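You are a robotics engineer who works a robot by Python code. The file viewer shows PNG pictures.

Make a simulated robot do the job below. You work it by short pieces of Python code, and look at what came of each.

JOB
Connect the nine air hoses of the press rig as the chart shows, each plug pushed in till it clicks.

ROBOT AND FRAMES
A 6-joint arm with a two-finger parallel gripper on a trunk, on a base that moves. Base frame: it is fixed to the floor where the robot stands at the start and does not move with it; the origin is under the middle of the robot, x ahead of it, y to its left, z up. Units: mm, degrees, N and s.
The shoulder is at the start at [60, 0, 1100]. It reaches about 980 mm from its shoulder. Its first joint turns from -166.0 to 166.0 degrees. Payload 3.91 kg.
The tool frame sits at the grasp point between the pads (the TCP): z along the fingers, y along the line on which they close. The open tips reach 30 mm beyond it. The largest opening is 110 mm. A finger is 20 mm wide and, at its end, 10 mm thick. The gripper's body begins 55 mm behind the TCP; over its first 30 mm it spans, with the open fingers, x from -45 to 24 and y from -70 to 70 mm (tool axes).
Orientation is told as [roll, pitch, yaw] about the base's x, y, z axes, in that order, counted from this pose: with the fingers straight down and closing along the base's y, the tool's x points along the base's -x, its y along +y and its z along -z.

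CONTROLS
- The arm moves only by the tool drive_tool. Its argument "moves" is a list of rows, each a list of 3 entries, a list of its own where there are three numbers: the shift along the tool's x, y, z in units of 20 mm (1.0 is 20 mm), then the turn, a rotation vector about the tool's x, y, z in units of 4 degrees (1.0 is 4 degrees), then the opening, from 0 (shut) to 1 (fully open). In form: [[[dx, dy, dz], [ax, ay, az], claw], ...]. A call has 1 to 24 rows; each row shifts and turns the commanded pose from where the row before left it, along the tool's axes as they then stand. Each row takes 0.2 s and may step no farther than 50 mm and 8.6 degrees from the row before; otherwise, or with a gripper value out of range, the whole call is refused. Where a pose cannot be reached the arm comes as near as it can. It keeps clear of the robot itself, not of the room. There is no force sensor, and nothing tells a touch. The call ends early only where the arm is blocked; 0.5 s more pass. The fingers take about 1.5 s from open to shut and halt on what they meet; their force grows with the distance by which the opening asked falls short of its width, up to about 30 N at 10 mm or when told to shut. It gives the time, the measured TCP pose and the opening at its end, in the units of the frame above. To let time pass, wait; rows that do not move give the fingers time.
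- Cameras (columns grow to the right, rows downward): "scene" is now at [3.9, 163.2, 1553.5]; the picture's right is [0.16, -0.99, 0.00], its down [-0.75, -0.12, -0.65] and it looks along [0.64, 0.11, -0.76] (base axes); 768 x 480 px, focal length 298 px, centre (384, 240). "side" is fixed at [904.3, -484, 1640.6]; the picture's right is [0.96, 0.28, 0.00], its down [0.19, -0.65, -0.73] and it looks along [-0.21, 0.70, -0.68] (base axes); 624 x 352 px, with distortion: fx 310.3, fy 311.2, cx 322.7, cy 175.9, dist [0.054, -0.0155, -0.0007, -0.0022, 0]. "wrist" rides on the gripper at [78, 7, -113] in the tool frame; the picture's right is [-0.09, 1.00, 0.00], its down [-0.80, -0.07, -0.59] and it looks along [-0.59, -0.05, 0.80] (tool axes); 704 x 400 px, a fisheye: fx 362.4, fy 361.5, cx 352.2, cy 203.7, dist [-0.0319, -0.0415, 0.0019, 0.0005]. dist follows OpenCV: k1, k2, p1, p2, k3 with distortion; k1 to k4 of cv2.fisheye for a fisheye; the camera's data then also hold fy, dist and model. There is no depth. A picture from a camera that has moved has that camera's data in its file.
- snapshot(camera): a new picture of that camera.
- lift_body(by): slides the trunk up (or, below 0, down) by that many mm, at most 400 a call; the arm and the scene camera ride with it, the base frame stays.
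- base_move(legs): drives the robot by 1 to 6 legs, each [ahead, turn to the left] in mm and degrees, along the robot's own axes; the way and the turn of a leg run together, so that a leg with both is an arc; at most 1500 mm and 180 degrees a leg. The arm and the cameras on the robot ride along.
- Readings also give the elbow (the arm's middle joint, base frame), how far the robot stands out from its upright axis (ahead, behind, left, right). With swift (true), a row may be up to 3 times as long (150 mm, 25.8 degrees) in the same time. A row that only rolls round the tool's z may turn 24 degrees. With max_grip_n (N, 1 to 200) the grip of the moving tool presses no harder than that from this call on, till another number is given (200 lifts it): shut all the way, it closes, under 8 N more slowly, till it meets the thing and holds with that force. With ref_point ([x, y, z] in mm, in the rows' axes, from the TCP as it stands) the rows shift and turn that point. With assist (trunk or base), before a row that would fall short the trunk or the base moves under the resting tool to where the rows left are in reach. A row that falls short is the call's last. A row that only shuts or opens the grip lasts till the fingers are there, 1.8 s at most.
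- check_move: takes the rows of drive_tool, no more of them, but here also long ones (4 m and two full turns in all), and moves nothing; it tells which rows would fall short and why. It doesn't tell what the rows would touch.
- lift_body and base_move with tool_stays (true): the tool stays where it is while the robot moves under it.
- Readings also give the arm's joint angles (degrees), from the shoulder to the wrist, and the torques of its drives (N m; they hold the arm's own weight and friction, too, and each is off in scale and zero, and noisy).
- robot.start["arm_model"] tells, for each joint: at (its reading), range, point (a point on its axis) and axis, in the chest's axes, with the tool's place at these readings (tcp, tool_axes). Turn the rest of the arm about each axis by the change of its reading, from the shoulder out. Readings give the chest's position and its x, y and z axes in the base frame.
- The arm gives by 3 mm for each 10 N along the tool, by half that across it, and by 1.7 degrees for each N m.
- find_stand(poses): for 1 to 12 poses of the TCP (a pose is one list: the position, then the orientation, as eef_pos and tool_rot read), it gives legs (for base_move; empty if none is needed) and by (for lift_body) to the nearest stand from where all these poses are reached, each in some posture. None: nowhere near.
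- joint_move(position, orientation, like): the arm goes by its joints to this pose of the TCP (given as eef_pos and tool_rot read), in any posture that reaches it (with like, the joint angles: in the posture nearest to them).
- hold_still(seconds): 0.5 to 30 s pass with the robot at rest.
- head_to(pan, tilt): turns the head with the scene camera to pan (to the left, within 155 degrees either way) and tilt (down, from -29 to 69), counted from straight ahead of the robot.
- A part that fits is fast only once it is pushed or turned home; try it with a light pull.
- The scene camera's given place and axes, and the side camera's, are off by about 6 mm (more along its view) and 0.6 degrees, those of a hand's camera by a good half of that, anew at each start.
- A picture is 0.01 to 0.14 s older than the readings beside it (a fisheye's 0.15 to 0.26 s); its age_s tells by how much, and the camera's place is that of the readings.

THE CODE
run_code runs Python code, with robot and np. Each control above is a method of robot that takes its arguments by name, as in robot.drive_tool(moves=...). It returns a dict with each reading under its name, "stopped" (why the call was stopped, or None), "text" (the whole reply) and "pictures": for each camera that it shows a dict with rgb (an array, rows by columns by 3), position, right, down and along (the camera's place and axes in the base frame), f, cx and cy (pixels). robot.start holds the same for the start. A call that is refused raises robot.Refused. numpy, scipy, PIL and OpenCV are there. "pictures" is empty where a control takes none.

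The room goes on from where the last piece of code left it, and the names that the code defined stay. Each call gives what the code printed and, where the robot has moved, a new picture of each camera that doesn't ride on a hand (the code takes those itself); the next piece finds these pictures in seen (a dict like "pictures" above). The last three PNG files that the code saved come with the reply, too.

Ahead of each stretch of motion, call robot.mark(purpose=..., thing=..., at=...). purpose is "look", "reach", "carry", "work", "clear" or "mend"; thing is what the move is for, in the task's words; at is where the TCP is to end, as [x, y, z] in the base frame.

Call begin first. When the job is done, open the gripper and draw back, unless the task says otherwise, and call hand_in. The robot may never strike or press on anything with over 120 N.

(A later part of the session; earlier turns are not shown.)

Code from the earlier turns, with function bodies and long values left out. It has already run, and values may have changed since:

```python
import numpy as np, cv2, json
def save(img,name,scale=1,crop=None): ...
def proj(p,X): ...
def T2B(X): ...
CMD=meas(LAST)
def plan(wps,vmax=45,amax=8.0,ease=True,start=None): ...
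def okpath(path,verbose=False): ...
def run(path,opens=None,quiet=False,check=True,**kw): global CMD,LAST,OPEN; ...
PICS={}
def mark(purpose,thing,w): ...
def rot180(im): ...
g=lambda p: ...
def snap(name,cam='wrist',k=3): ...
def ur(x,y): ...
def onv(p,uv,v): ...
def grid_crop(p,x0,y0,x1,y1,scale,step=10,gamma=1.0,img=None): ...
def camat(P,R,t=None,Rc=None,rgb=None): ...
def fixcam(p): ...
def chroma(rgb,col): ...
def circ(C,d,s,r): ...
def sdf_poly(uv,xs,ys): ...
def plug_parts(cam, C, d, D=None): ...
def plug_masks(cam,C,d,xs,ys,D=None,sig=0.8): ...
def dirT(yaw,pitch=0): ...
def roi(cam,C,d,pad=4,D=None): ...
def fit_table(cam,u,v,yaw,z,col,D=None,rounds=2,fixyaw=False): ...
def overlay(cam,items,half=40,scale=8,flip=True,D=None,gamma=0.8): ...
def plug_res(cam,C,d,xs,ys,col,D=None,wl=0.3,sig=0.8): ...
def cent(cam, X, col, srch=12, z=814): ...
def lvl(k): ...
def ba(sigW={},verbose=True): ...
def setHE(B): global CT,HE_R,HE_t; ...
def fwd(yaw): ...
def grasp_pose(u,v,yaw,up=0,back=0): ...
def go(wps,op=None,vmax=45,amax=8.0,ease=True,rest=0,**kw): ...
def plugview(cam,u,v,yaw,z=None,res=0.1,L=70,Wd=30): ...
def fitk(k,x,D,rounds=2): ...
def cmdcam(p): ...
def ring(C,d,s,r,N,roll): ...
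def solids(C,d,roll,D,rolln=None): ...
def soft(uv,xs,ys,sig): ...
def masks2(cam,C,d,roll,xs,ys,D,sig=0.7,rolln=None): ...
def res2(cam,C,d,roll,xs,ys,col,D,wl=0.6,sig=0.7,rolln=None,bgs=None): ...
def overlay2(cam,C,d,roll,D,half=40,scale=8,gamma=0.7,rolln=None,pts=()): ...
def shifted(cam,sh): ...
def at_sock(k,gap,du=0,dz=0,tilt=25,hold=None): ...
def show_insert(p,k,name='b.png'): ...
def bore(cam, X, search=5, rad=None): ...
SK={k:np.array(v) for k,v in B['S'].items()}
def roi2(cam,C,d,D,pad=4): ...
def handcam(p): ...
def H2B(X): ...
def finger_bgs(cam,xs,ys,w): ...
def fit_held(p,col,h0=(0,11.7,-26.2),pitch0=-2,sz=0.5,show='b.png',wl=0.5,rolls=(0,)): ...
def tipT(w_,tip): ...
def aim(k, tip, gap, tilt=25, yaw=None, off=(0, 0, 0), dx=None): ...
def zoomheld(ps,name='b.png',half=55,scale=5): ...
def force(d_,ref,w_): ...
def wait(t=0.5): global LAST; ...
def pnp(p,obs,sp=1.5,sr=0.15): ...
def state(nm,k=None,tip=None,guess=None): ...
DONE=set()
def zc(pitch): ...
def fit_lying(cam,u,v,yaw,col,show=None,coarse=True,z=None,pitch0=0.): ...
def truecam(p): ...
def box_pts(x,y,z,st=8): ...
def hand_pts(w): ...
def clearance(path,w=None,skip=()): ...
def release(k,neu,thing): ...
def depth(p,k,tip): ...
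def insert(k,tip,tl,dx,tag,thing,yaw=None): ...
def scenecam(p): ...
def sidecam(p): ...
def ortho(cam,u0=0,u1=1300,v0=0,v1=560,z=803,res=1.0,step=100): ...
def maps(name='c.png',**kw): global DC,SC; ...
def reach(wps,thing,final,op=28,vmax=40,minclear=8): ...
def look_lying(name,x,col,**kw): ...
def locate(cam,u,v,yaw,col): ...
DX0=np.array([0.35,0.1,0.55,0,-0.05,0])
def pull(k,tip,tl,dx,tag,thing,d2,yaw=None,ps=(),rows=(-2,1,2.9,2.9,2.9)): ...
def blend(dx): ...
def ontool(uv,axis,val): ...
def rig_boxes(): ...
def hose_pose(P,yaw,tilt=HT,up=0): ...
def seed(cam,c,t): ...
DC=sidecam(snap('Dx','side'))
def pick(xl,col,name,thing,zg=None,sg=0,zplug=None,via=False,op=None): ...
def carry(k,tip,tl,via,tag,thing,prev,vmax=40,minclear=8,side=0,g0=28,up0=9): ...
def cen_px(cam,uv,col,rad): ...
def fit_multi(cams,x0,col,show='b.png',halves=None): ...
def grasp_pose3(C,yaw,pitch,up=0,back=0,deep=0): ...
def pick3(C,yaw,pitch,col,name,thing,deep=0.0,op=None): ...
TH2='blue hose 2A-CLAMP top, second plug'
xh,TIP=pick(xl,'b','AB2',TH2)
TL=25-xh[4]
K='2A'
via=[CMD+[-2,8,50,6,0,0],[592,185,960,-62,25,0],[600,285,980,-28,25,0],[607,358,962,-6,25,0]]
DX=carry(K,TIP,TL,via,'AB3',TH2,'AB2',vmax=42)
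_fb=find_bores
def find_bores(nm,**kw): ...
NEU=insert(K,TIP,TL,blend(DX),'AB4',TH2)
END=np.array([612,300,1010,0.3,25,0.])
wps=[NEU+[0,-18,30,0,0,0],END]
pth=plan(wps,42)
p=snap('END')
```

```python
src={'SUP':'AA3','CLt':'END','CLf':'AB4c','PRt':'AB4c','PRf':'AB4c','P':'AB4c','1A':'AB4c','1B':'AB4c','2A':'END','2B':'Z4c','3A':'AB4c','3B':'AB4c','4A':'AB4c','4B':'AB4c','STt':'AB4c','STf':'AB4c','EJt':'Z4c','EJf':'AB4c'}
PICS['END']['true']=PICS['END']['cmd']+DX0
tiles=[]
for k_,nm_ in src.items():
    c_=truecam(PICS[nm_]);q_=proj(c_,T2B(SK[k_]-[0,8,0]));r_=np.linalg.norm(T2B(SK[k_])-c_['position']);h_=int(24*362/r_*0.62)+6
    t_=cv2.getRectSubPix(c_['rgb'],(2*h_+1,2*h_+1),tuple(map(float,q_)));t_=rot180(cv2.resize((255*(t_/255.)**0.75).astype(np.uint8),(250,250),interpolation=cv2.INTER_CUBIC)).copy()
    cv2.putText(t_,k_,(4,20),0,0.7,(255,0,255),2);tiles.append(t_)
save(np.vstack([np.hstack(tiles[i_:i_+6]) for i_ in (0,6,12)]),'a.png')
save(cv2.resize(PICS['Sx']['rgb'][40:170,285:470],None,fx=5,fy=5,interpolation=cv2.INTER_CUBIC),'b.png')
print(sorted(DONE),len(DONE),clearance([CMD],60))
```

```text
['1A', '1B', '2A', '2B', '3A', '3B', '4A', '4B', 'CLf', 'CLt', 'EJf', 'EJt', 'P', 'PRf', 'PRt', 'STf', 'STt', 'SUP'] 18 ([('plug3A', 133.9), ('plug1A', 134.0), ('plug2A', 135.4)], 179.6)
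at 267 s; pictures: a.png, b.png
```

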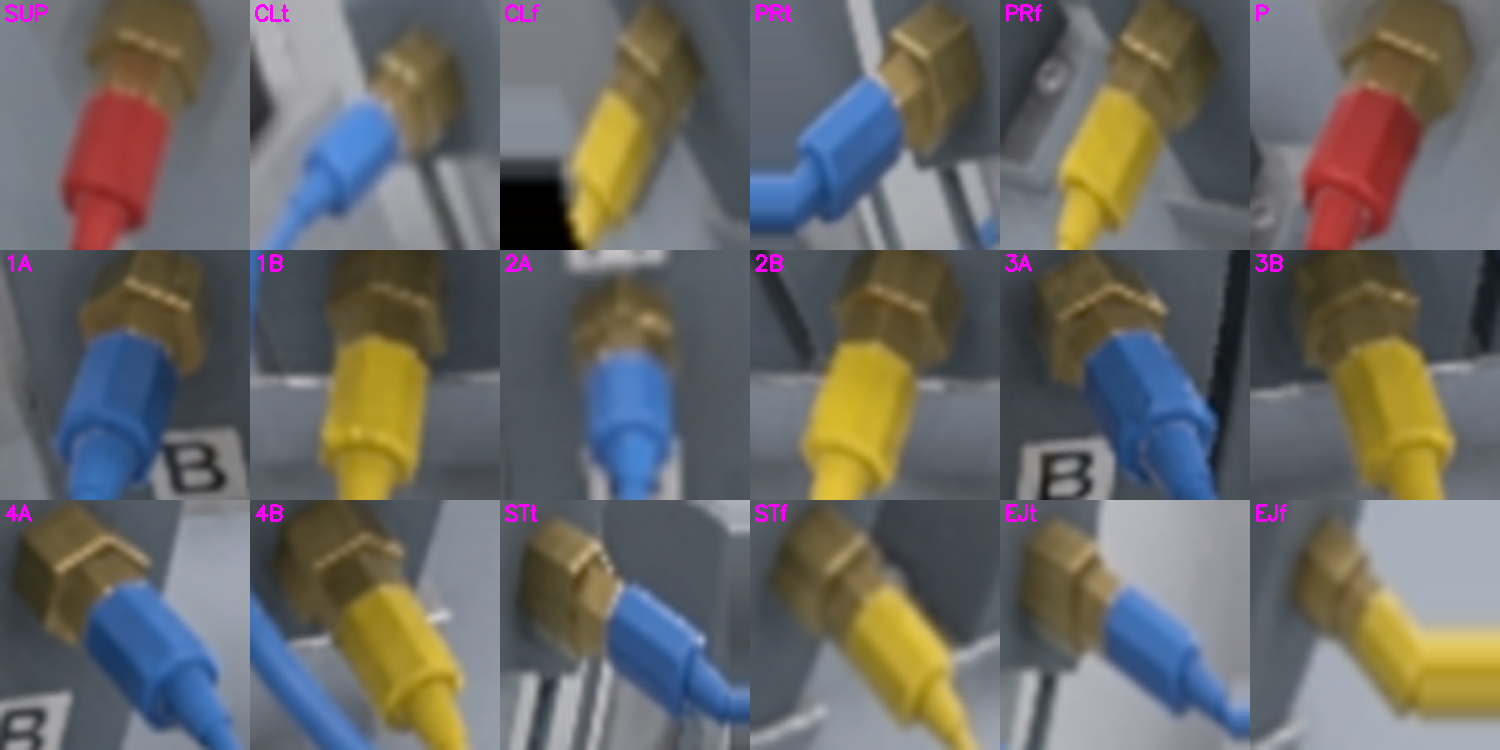

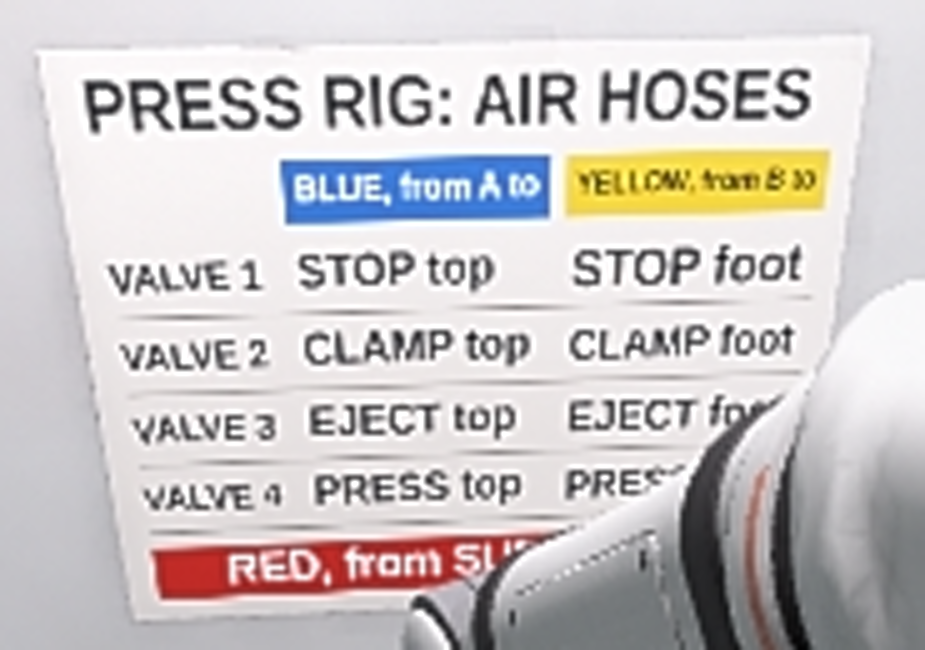

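Request:
hand_in()

```text
Handed in.
```

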